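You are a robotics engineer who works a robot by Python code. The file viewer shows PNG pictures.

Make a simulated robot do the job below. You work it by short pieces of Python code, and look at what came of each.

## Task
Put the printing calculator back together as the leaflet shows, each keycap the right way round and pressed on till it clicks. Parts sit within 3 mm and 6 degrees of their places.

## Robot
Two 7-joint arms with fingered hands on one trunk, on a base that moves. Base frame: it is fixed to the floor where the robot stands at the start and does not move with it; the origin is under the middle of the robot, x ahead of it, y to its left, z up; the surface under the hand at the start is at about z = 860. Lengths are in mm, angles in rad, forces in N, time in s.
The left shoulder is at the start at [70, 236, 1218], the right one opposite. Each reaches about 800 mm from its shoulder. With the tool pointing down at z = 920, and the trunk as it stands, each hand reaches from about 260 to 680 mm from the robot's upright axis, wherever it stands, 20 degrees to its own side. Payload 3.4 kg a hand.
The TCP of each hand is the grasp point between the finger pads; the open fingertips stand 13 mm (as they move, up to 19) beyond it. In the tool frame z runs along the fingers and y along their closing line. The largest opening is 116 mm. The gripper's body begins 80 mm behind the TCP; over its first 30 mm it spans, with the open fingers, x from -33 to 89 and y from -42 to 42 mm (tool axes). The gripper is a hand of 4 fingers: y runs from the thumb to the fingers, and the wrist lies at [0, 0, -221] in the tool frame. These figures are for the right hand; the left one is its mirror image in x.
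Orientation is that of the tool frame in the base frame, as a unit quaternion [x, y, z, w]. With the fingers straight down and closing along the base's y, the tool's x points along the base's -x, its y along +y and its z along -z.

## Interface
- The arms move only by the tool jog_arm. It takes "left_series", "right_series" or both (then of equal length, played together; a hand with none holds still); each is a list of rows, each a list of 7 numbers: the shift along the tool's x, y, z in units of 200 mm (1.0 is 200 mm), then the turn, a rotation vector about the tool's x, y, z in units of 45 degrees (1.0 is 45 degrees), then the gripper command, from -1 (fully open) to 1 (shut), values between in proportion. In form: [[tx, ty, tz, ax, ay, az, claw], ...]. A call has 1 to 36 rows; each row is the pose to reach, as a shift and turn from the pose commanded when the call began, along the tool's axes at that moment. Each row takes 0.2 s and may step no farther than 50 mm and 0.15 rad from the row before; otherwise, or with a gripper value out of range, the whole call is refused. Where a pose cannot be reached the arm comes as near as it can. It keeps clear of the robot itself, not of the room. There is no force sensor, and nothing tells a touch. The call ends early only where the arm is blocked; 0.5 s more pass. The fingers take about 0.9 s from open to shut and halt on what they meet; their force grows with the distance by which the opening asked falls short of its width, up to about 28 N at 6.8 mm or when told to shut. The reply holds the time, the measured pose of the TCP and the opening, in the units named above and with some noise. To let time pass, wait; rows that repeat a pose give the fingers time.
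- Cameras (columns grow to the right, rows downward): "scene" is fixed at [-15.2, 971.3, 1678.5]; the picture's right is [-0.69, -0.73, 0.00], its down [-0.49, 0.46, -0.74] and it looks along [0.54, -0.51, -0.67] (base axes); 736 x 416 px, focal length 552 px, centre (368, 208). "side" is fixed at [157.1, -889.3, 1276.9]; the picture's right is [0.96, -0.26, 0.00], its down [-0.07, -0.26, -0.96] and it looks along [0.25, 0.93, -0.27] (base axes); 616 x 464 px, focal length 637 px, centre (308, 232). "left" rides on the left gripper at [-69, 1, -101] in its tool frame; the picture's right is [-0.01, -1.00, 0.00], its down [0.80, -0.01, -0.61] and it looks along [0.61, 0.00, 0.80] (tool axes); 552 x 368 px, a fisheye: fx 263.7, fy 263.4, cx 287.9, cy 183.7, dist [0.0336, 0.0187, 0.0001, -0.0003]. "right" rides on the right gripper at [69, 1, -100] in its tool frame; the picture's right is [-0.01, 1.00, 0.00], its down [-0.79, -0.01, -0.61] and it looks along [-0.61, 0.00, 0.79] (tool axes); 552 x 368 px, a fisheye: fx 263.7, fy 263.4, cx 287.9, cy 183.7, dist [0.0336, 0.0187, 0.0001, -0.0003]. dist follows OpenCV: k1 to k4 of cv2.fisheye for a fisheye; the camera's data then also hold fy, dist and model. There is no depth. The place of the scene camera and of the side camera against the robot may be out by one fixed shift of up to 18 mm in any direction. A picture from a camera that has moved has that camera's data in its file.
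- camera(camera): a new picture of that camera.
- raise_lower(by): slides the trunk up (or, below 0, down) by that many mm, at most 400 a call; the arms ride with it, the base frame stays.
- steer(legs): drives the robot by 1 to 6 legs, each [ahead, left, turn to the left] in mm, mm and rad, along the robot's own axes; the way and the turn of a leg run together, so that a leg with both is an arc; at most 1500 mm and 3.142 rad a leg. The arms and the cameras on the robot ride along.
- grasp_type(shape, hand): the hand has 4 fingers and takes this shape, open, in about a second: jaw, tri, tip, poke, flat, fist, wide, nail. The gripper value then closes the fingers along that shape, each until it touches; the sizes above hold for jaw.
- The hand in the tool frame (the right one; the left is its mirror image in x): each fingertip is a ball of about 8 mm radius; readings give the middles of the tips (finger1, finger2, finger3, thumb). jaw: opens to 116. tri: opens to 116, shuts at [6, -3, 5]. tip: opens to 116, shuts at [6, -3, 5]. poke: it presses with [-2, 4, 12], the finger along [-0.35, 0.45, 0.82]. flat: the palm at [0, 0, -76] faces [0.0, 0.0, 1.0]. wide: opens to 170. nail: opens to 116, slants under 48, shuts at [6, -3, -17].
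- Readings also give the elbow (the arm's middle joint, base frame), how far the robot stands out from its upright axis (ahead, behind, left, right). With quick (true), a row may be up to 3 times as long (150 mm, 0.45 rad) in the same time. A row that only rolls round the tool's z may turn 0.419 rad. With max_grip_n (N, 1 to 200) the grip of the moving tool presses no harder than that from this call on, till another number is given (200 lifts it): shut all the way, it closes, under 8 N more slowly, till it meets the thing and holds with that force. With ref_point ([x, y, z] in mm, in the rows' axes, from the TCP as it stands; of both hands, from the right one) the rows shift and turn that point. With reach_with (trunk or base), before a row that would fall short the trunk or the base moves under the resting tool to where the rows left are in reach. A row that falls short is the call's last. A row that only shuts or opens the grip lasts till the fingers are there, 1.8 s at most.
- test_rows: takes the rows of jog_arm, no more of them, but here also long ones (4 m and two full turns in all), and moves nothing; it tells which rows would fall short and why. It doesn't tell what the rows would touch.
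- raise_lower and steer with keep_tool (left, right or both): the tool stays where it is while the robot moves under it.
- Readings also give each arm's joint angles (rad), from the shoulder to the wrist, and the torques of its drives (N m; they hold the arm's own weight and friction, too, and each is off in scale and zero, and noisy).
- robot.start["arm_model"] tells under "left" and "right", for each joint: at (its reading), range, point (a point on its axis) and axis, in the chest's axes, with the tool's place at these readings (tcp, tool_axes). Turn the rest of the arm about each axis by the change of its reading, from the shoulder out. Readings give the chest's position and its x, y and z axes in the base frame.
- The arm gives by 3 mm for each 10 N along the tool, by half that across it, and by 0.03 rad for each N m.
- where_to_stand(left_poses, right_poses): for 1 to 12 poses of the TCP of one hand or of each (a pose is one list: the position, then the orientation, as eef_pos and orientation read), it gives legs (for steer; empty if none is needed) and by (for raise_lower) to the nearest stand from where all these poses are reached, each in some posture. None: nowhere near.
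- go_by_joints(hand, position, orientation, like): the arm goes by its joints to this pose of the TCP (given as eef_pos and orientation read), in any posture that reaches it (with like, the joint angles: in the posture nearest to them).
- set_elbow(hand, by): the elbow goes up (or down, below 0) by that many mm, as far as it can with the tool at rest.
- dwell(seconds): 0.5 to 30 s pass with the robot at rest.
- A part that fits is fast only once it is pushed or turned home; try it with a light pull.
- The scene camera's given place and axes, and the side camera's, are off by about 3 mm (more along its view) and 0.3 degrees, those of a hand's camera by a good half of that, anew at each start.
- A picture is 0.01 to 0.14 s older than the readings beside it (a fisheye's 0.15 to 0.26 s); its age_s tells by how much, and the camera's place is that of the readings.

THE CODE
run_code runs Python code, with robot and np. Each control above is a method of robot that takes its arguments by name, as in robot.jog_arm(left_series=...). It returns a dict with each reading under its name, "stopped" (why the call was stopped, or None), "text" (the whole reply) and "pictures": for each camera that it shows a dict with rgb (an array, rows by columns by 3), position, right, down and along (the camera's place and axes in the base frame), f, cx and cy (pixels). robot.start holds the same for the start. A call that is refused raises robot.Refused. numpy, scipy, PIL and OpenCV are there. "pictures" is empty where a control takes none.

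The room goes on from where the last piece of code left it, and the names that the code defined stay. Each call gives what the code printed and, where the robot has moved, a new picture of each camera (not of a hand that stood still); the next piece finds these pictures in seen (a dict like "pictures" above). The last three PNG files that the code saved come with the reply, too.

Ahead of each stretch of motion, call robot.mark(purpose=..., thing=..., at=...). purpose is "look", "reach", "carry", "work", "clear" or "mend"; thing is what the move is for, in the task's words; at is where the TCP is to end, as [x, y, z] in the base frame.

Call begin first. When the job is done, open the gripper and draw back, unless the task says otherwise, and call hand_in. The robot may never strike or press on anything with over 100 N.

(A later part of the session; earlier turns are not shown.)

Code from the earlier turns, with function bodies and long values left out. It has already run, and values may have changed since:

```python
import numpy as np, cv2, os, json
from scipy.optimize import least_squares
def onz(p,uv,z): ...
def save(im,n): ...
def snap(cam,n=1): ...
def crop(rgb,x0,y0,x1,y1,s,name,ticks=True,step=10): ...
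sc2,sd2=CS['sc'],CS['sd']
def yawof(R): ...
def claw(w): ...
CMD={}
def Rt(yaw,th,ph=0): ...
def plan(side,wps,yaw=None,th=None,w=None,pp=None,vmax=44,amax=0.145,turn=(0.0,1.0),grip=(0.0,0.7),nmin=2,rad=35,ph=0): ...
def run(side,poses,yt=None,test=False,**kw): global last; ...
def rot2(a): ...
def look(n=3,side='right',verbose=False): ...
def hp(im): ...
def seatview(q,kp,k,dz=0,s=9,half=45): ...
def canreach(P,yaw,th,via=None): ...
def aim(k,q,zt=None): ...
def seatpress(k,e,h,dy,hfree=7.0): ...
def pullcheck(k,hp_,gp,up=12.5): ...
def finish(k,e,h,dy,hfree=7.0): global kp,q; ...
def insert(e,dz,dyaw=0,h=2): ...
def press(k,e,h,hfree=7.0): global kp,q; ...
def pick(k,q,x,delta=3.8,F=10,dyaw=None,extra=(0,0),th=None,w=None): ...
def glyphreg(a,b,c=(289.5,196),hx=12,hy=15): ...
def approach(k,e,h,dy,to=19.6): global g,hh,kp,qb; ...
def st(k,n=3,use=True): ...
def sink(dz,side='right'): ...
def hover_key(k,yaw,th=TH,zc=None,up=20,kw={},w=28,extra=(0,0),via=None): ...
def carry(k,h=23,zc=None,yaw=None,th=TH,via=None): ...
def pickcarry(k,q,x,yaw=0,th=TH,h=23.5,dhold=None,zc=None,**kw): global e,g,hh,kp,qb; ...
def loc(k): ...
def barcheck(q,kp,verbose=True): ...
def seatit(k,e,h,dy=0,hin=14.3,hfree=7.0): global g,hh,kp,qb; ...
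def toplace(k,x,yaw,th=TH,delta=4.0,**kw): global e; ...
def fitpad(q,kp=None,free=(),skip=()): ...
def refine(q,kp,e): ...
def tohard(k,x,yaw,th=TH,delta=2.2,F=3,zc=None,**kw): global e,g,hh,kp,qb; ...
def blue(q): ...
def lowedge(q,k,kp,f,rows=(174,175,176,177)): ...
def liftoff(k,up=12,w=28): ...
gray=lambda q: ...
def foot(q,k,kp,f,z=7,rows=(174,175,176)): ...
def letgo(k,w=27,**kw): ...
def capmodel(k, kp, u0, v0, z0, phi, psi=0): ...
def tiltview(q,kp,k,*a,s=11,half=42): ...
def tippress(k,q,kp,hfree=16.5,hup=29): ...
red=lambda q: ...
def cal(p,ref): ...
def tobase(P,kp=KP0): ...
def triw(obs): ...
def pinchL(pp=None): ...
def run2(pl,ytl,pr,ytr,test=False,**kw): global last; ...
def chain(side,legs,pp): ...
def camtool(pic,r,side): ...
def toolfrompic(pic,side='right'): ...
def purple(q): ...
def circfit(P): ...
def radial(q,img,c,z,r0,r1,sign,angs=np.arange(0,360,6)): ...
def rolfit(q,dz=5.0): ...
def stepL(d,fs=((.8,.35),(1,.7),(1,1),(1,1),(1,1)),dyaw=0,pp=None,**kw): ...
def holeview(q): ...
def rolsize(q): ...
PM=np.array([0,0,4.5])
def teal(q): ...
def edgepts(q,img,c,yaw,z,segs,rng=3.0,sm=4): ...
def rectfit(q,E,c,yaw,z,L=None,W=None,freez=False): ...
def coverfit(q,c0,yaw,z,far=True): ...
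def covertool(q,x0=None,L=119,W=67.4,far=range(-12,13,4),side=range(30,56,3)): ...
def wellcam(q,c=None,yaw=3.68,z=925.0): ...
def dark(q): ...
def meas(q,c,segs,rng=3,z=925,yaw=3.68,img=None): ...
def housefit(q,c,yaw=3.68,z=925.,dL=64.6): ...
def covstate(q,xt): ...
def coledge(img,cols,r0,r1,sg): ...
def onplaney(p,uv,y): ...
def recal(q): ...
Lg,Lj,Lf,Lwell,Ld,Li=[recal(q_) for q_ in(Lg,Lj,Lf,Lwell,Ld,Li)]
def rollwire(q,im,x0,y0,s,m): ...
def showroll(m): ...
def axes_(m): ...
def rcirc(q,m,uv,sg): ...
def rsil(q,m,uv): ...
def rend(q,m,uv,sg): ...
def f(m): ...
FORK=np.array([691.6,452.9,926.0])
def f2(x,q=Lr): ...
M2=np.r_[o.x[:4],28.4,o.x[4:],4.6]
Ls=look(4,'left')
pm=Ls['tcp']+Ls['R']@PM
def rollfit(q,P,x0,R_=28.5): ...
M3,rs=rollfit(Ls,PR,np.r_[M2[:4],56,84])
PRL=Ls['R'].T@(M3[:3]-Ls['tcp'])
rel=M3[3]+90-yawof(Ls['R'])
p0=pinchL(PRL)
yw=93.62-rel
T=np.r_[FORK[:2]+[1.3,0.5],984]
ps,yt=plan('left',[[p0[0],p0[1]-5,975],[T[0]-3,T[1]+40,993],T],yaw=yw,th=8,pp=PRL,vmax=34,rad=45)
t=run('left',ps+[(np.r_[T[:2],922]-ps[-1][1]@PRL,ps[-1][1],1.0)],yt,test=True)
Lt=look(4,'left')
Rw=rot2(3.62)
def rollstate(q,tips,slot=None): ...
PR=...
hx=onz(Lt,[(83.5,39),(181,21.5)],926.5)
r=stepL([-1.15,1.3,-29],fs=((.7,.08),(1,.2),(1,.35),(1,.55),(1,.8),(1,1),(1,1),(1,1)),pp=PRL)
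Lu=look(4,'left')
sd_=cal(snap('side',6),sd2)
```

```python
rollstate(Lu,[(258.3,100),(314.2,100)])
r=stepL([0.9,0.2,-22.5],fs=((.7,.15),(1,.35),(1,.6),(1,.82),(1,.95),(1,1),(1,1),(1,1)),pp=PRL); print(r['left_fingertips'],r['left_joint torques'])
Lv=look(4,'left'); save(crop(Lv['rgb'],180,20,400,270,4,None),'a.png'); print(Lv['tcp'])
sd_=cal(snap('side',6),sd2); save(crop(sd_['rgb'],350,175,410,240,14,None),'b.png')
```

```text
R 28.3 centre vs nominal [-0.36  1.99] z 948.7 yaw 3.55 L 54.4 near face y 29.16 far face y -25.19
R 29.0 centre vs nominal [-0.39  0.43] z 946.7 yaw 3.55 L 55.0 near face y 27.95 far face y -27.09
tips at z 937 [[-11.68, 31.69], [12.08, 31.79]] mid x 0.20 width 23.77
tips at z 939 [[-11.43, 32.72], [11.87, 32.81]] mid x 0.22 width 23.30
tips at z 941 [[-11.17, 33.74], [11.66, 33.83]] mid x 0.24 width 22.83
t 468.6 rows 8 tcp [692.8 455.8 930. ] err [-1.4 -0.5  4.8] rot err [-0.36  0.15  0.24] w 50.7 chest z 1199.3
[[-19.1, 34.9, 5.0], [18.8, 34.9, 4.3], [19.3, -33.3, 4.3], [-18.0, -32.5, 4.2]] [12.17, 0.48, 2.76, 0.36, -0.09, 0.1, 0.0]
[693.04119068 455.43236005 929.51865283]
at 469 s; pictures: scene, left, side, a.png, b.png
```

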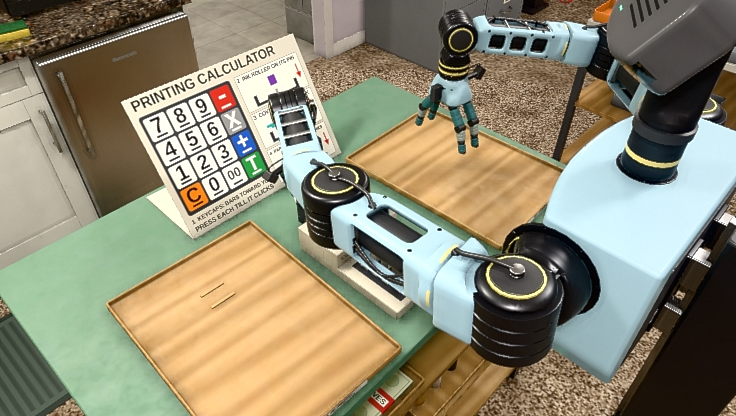

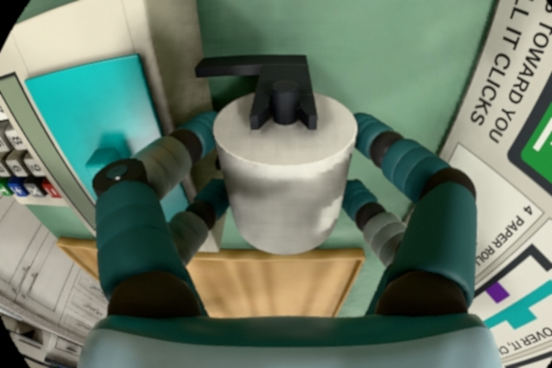

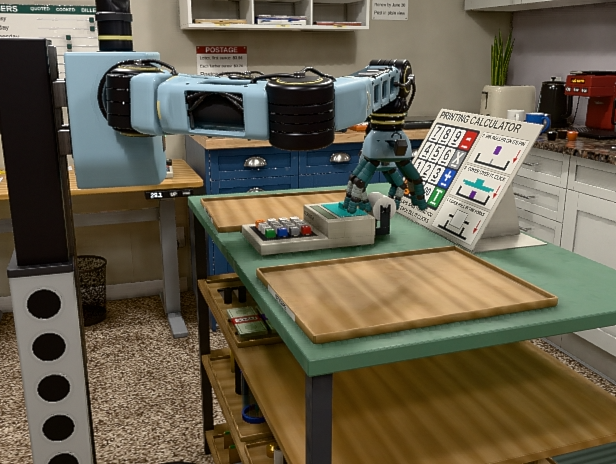

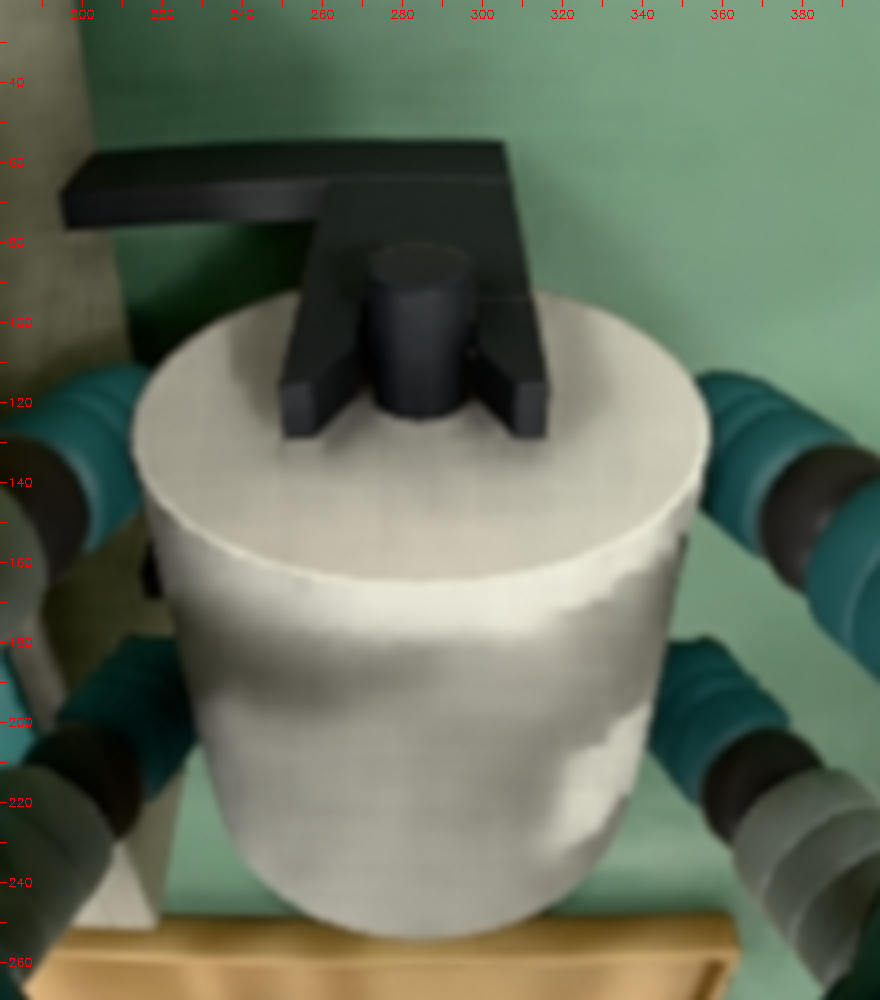

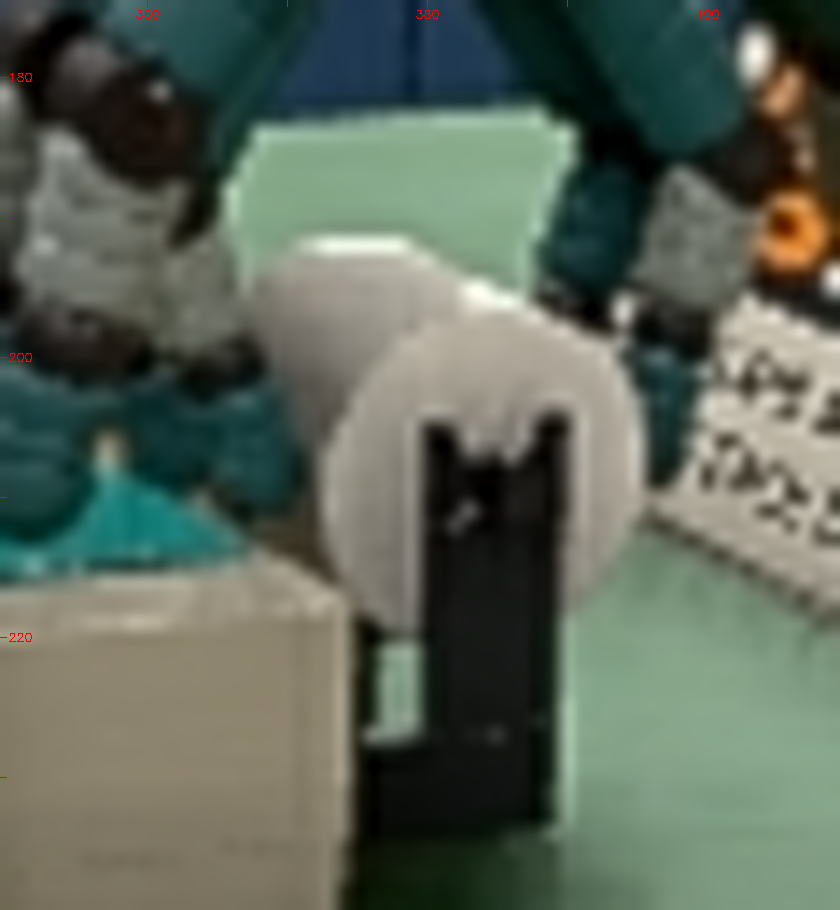

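```python
c=CMD['left']; p=c['p'].copy(); R=c['R']
PARK=np.array([470,720,1080])
robot.mark(purpose='clear',thing='paper roll',at=[round(float(v),1) for v in PARK-Rt(45,0)@PM])
first=[(p+[0,0,3],R,1.0),(p+[0,0,3],R,claw(62)),(p+[0,0,3],R,claw(62)),(p+[-0.5,0,9],R,claw(62)),(p+[-1,0,18],R,claw(62)),(p+[-1,0,32],R,claw(70)),(p+[-1,0,52],R,claw(78))]
sv=dict(c); c.update(p=first[-1][0],c=first[-1][2]); p0=pinchL(PM)
ps,yt=plan('left',[p0+[-3,3,55],PARK],yaw=45,th=0,w=116,pp=PM,turn=(0.2,1),grip=(0.2,0.8),vmax=42,rad=40); c.update(sv)
t=run('left',first+ps,yt,test=True); print(len(ps),t[:200]); assert 'every row is in reach' in t
r=run('left',first+ps,yt); print(r['left_fingertips'])
SCz=cal(snap('scene',10),sc2); SDz=cal(snap('side',10),sd2); Rz_=look(8); Lz=look(6,'left')
save(crop(SCz['rgb'],280,165,460,320,6,None),'a.png'); save(crop(SDz['rgb'],235,175,415,260,7,None),'b.png'); save(crop(Rz_['rgb'],200,215,410,325,6,None),'c.png')
```

```text
13 every row is in reach
t 474.4 rows 20 tcp [ 468.7  719.7 1085.5] err [-1.3 -0.3  1. ] rot err [ 0.09 -0.21  0.39] w 113.9 chest z 1198.0
[[-18.8, 66.7, 5.6], [19.2, 65.6, 3.8], [18.9, -65.7, 3.8], [-17.7, -65.5, 4.1]]
at 474 s; pictures: scene, left, side, a.png, b.png, c.png
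```

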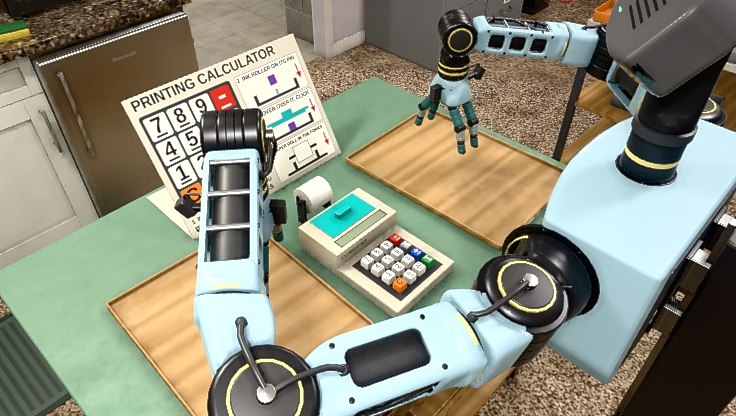

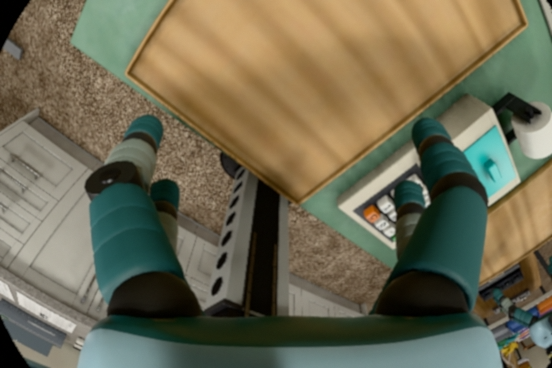

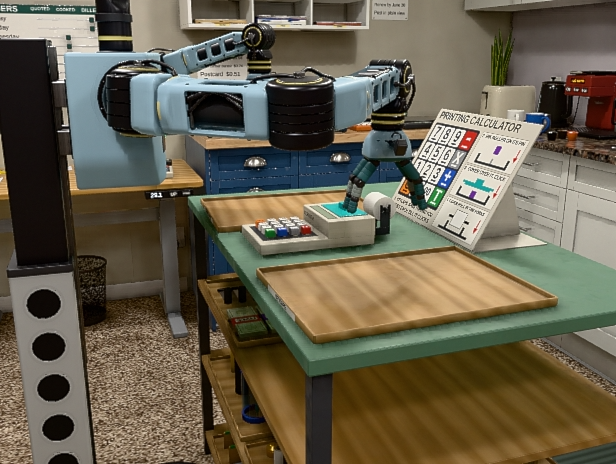

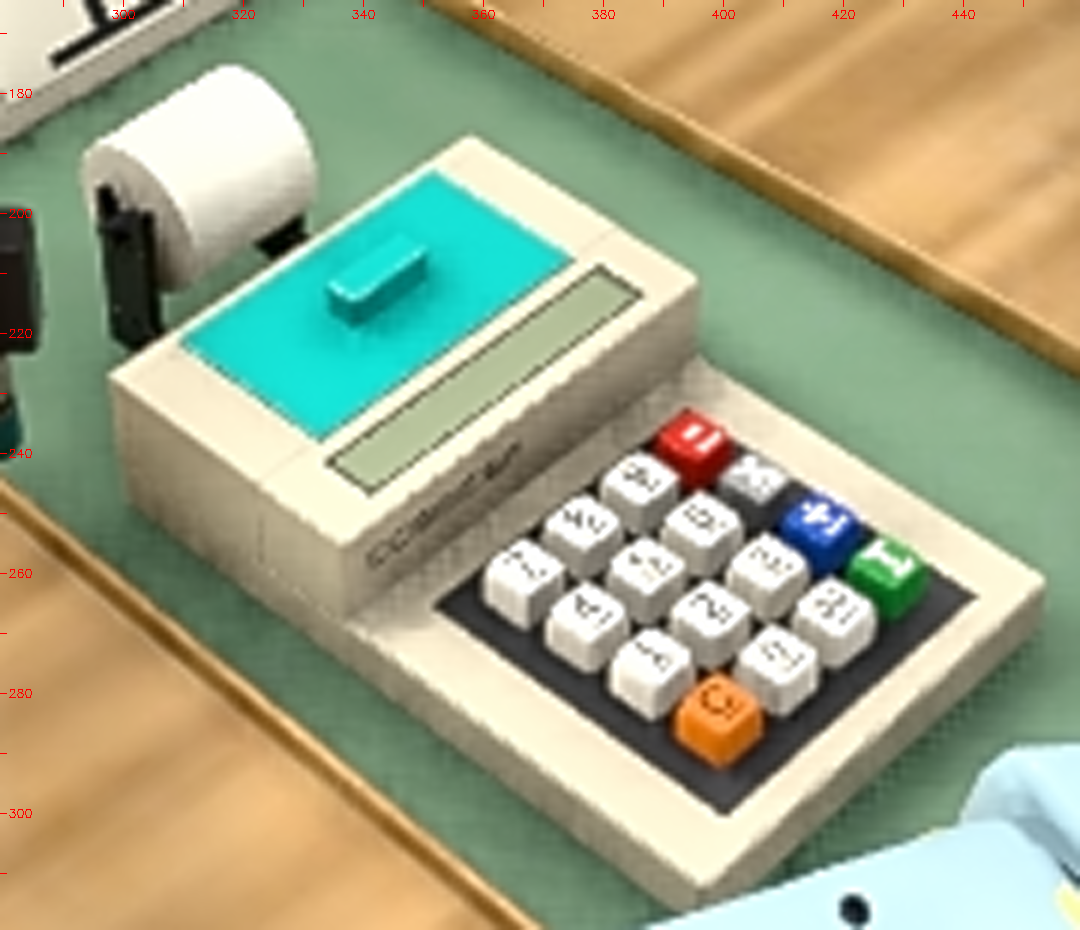

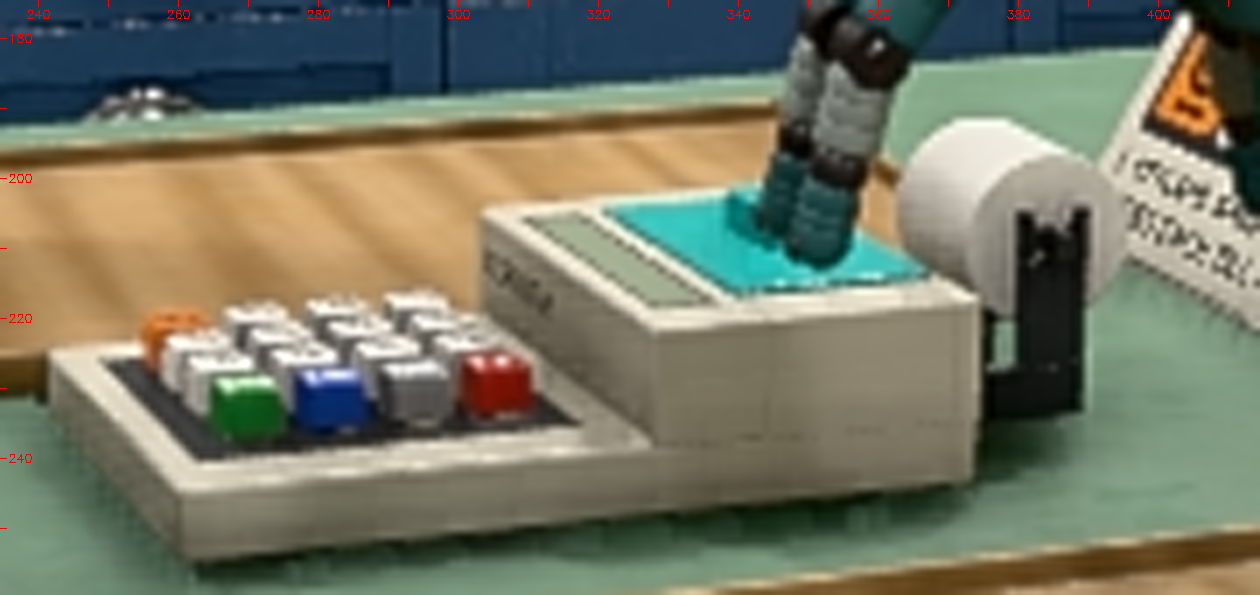

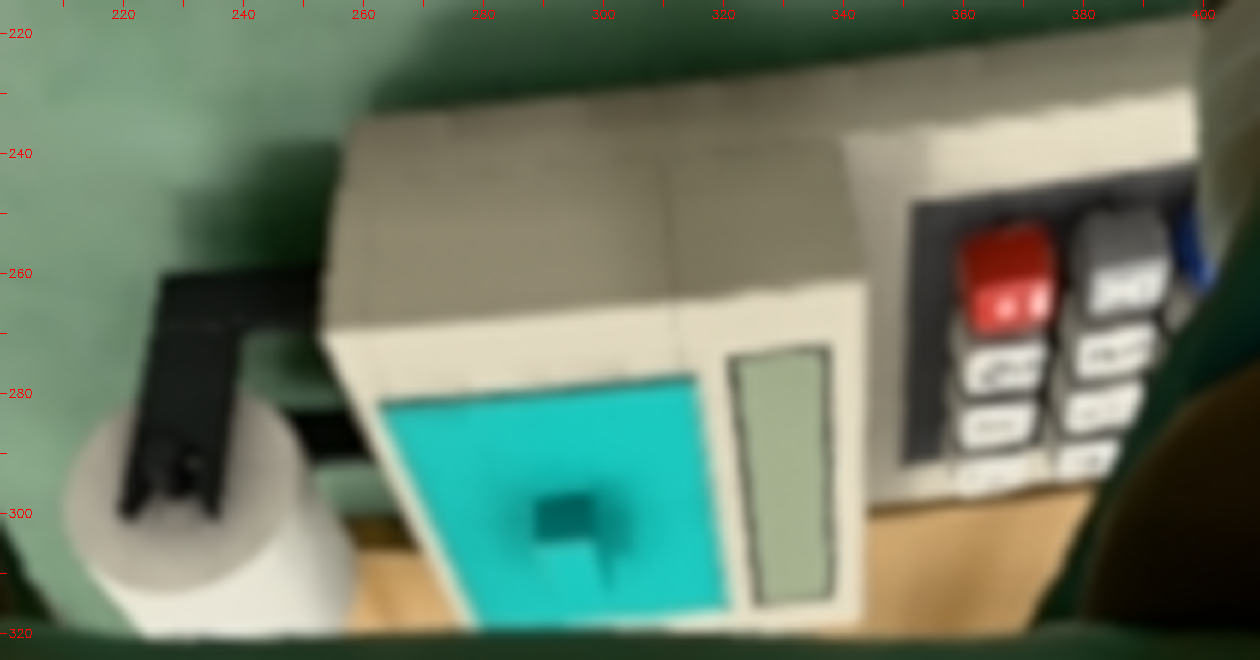

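```python
s0=robot.start['pictures']['scene']['rgb'].astype(np.float32); d0=robot.start['pictures']['side']['rgb'].astype(np.float32)
save(np.vstack([np.hstack([s0,SCz['rgb']]),np.hstack([np.pad(d0,((0,0),(0,120),(0,0))),np.pad(SDz['rgb'],((0,0),(0,120),(0,0)))])]).astype(np.uint8),'a.png')
def shift(a,b,x0,y0,x1,y1):
    A=hp(a[y0:y1,x0:x1]) ; B=hp(b[y0:y1,x0:x1]); A=A.mean(2) if A.ndim==3 else A; B=B.mean(2) if B.ndim==3 else B
    return np.round(cv2.phaseCorrelate(A.astype(np.float64),B.astype(np.float64),cv2.createHanningWindow(A.shape[::-1],cv2.CV_64F))[0],2)
print('calculator',shift(d0,SDz['rgb'],236,236,330,262),'right tray',shift(d0,SDz['rgb'],470,275,565,325),'leaflet',shift(d0,SDz['rgb'],450,110,545,245),'left tray',shift(d0,SDz['rgb'],192,190,228,235))
Mz=np.r_[FORK[:2]+[0.3,0.6],926.5,3.62,28.7,56,84,4.7]
save(np.hstack([rollwire(q_,crop(q_['rgb'],x0,y0,x0+w,y0+w,s,None),x0,y0,s,Mz) for q_,x0,y0,w,s in((SCz,285,168,56,10),(Lz,482,88,70,8))]),'b.png')
```

```text
calculator [0.22 0.7 ] right tray [ 0.03 -0.04] leaflet [-0.01  0.5 ] left tray [-0.51  0.72]
at 474 s; pictures: a.png, b.png
```

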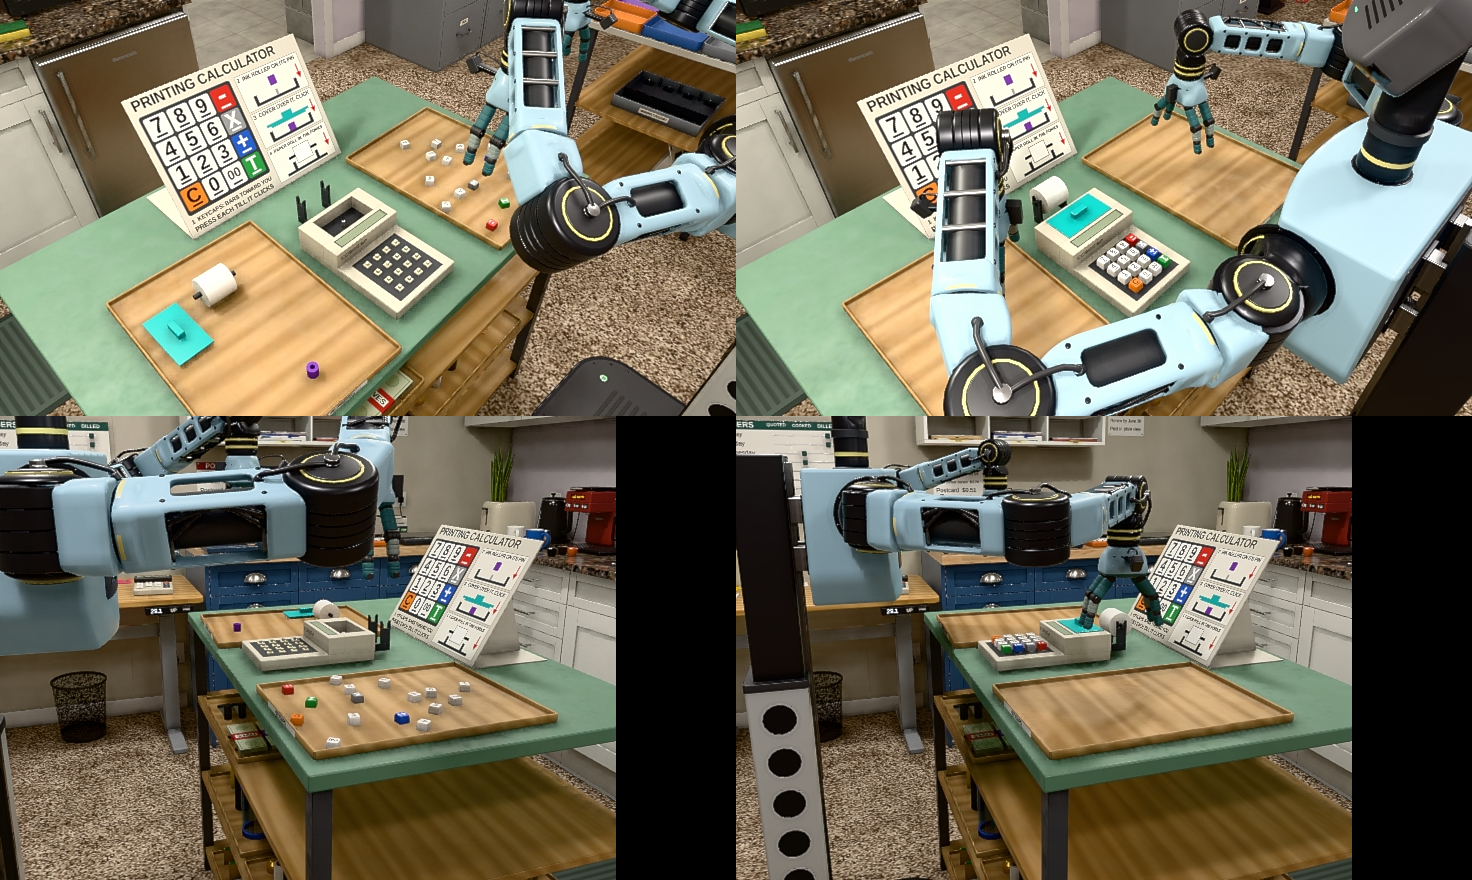

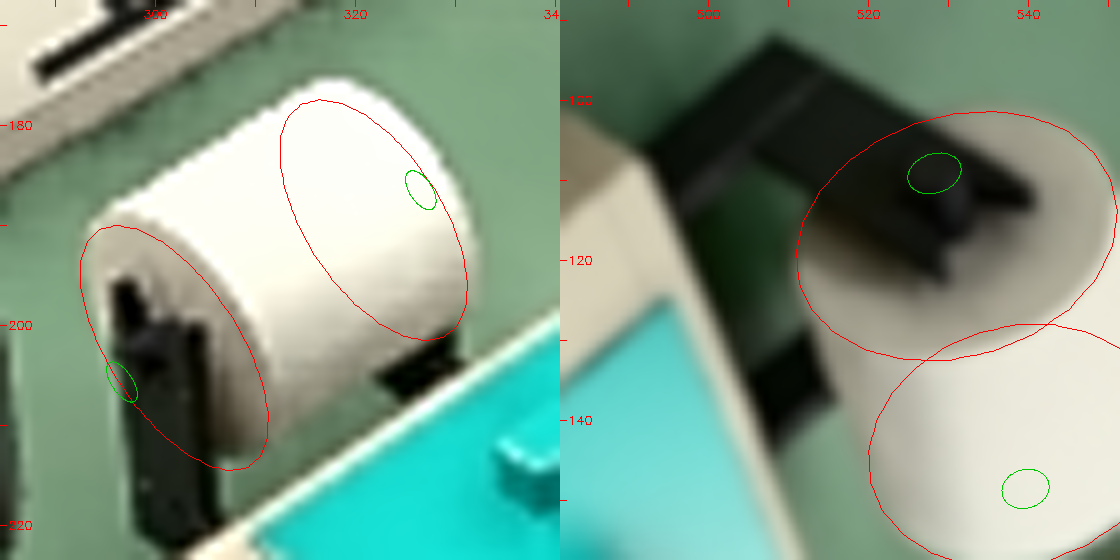

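Request:
hand_in()

```text
Handed in.
```

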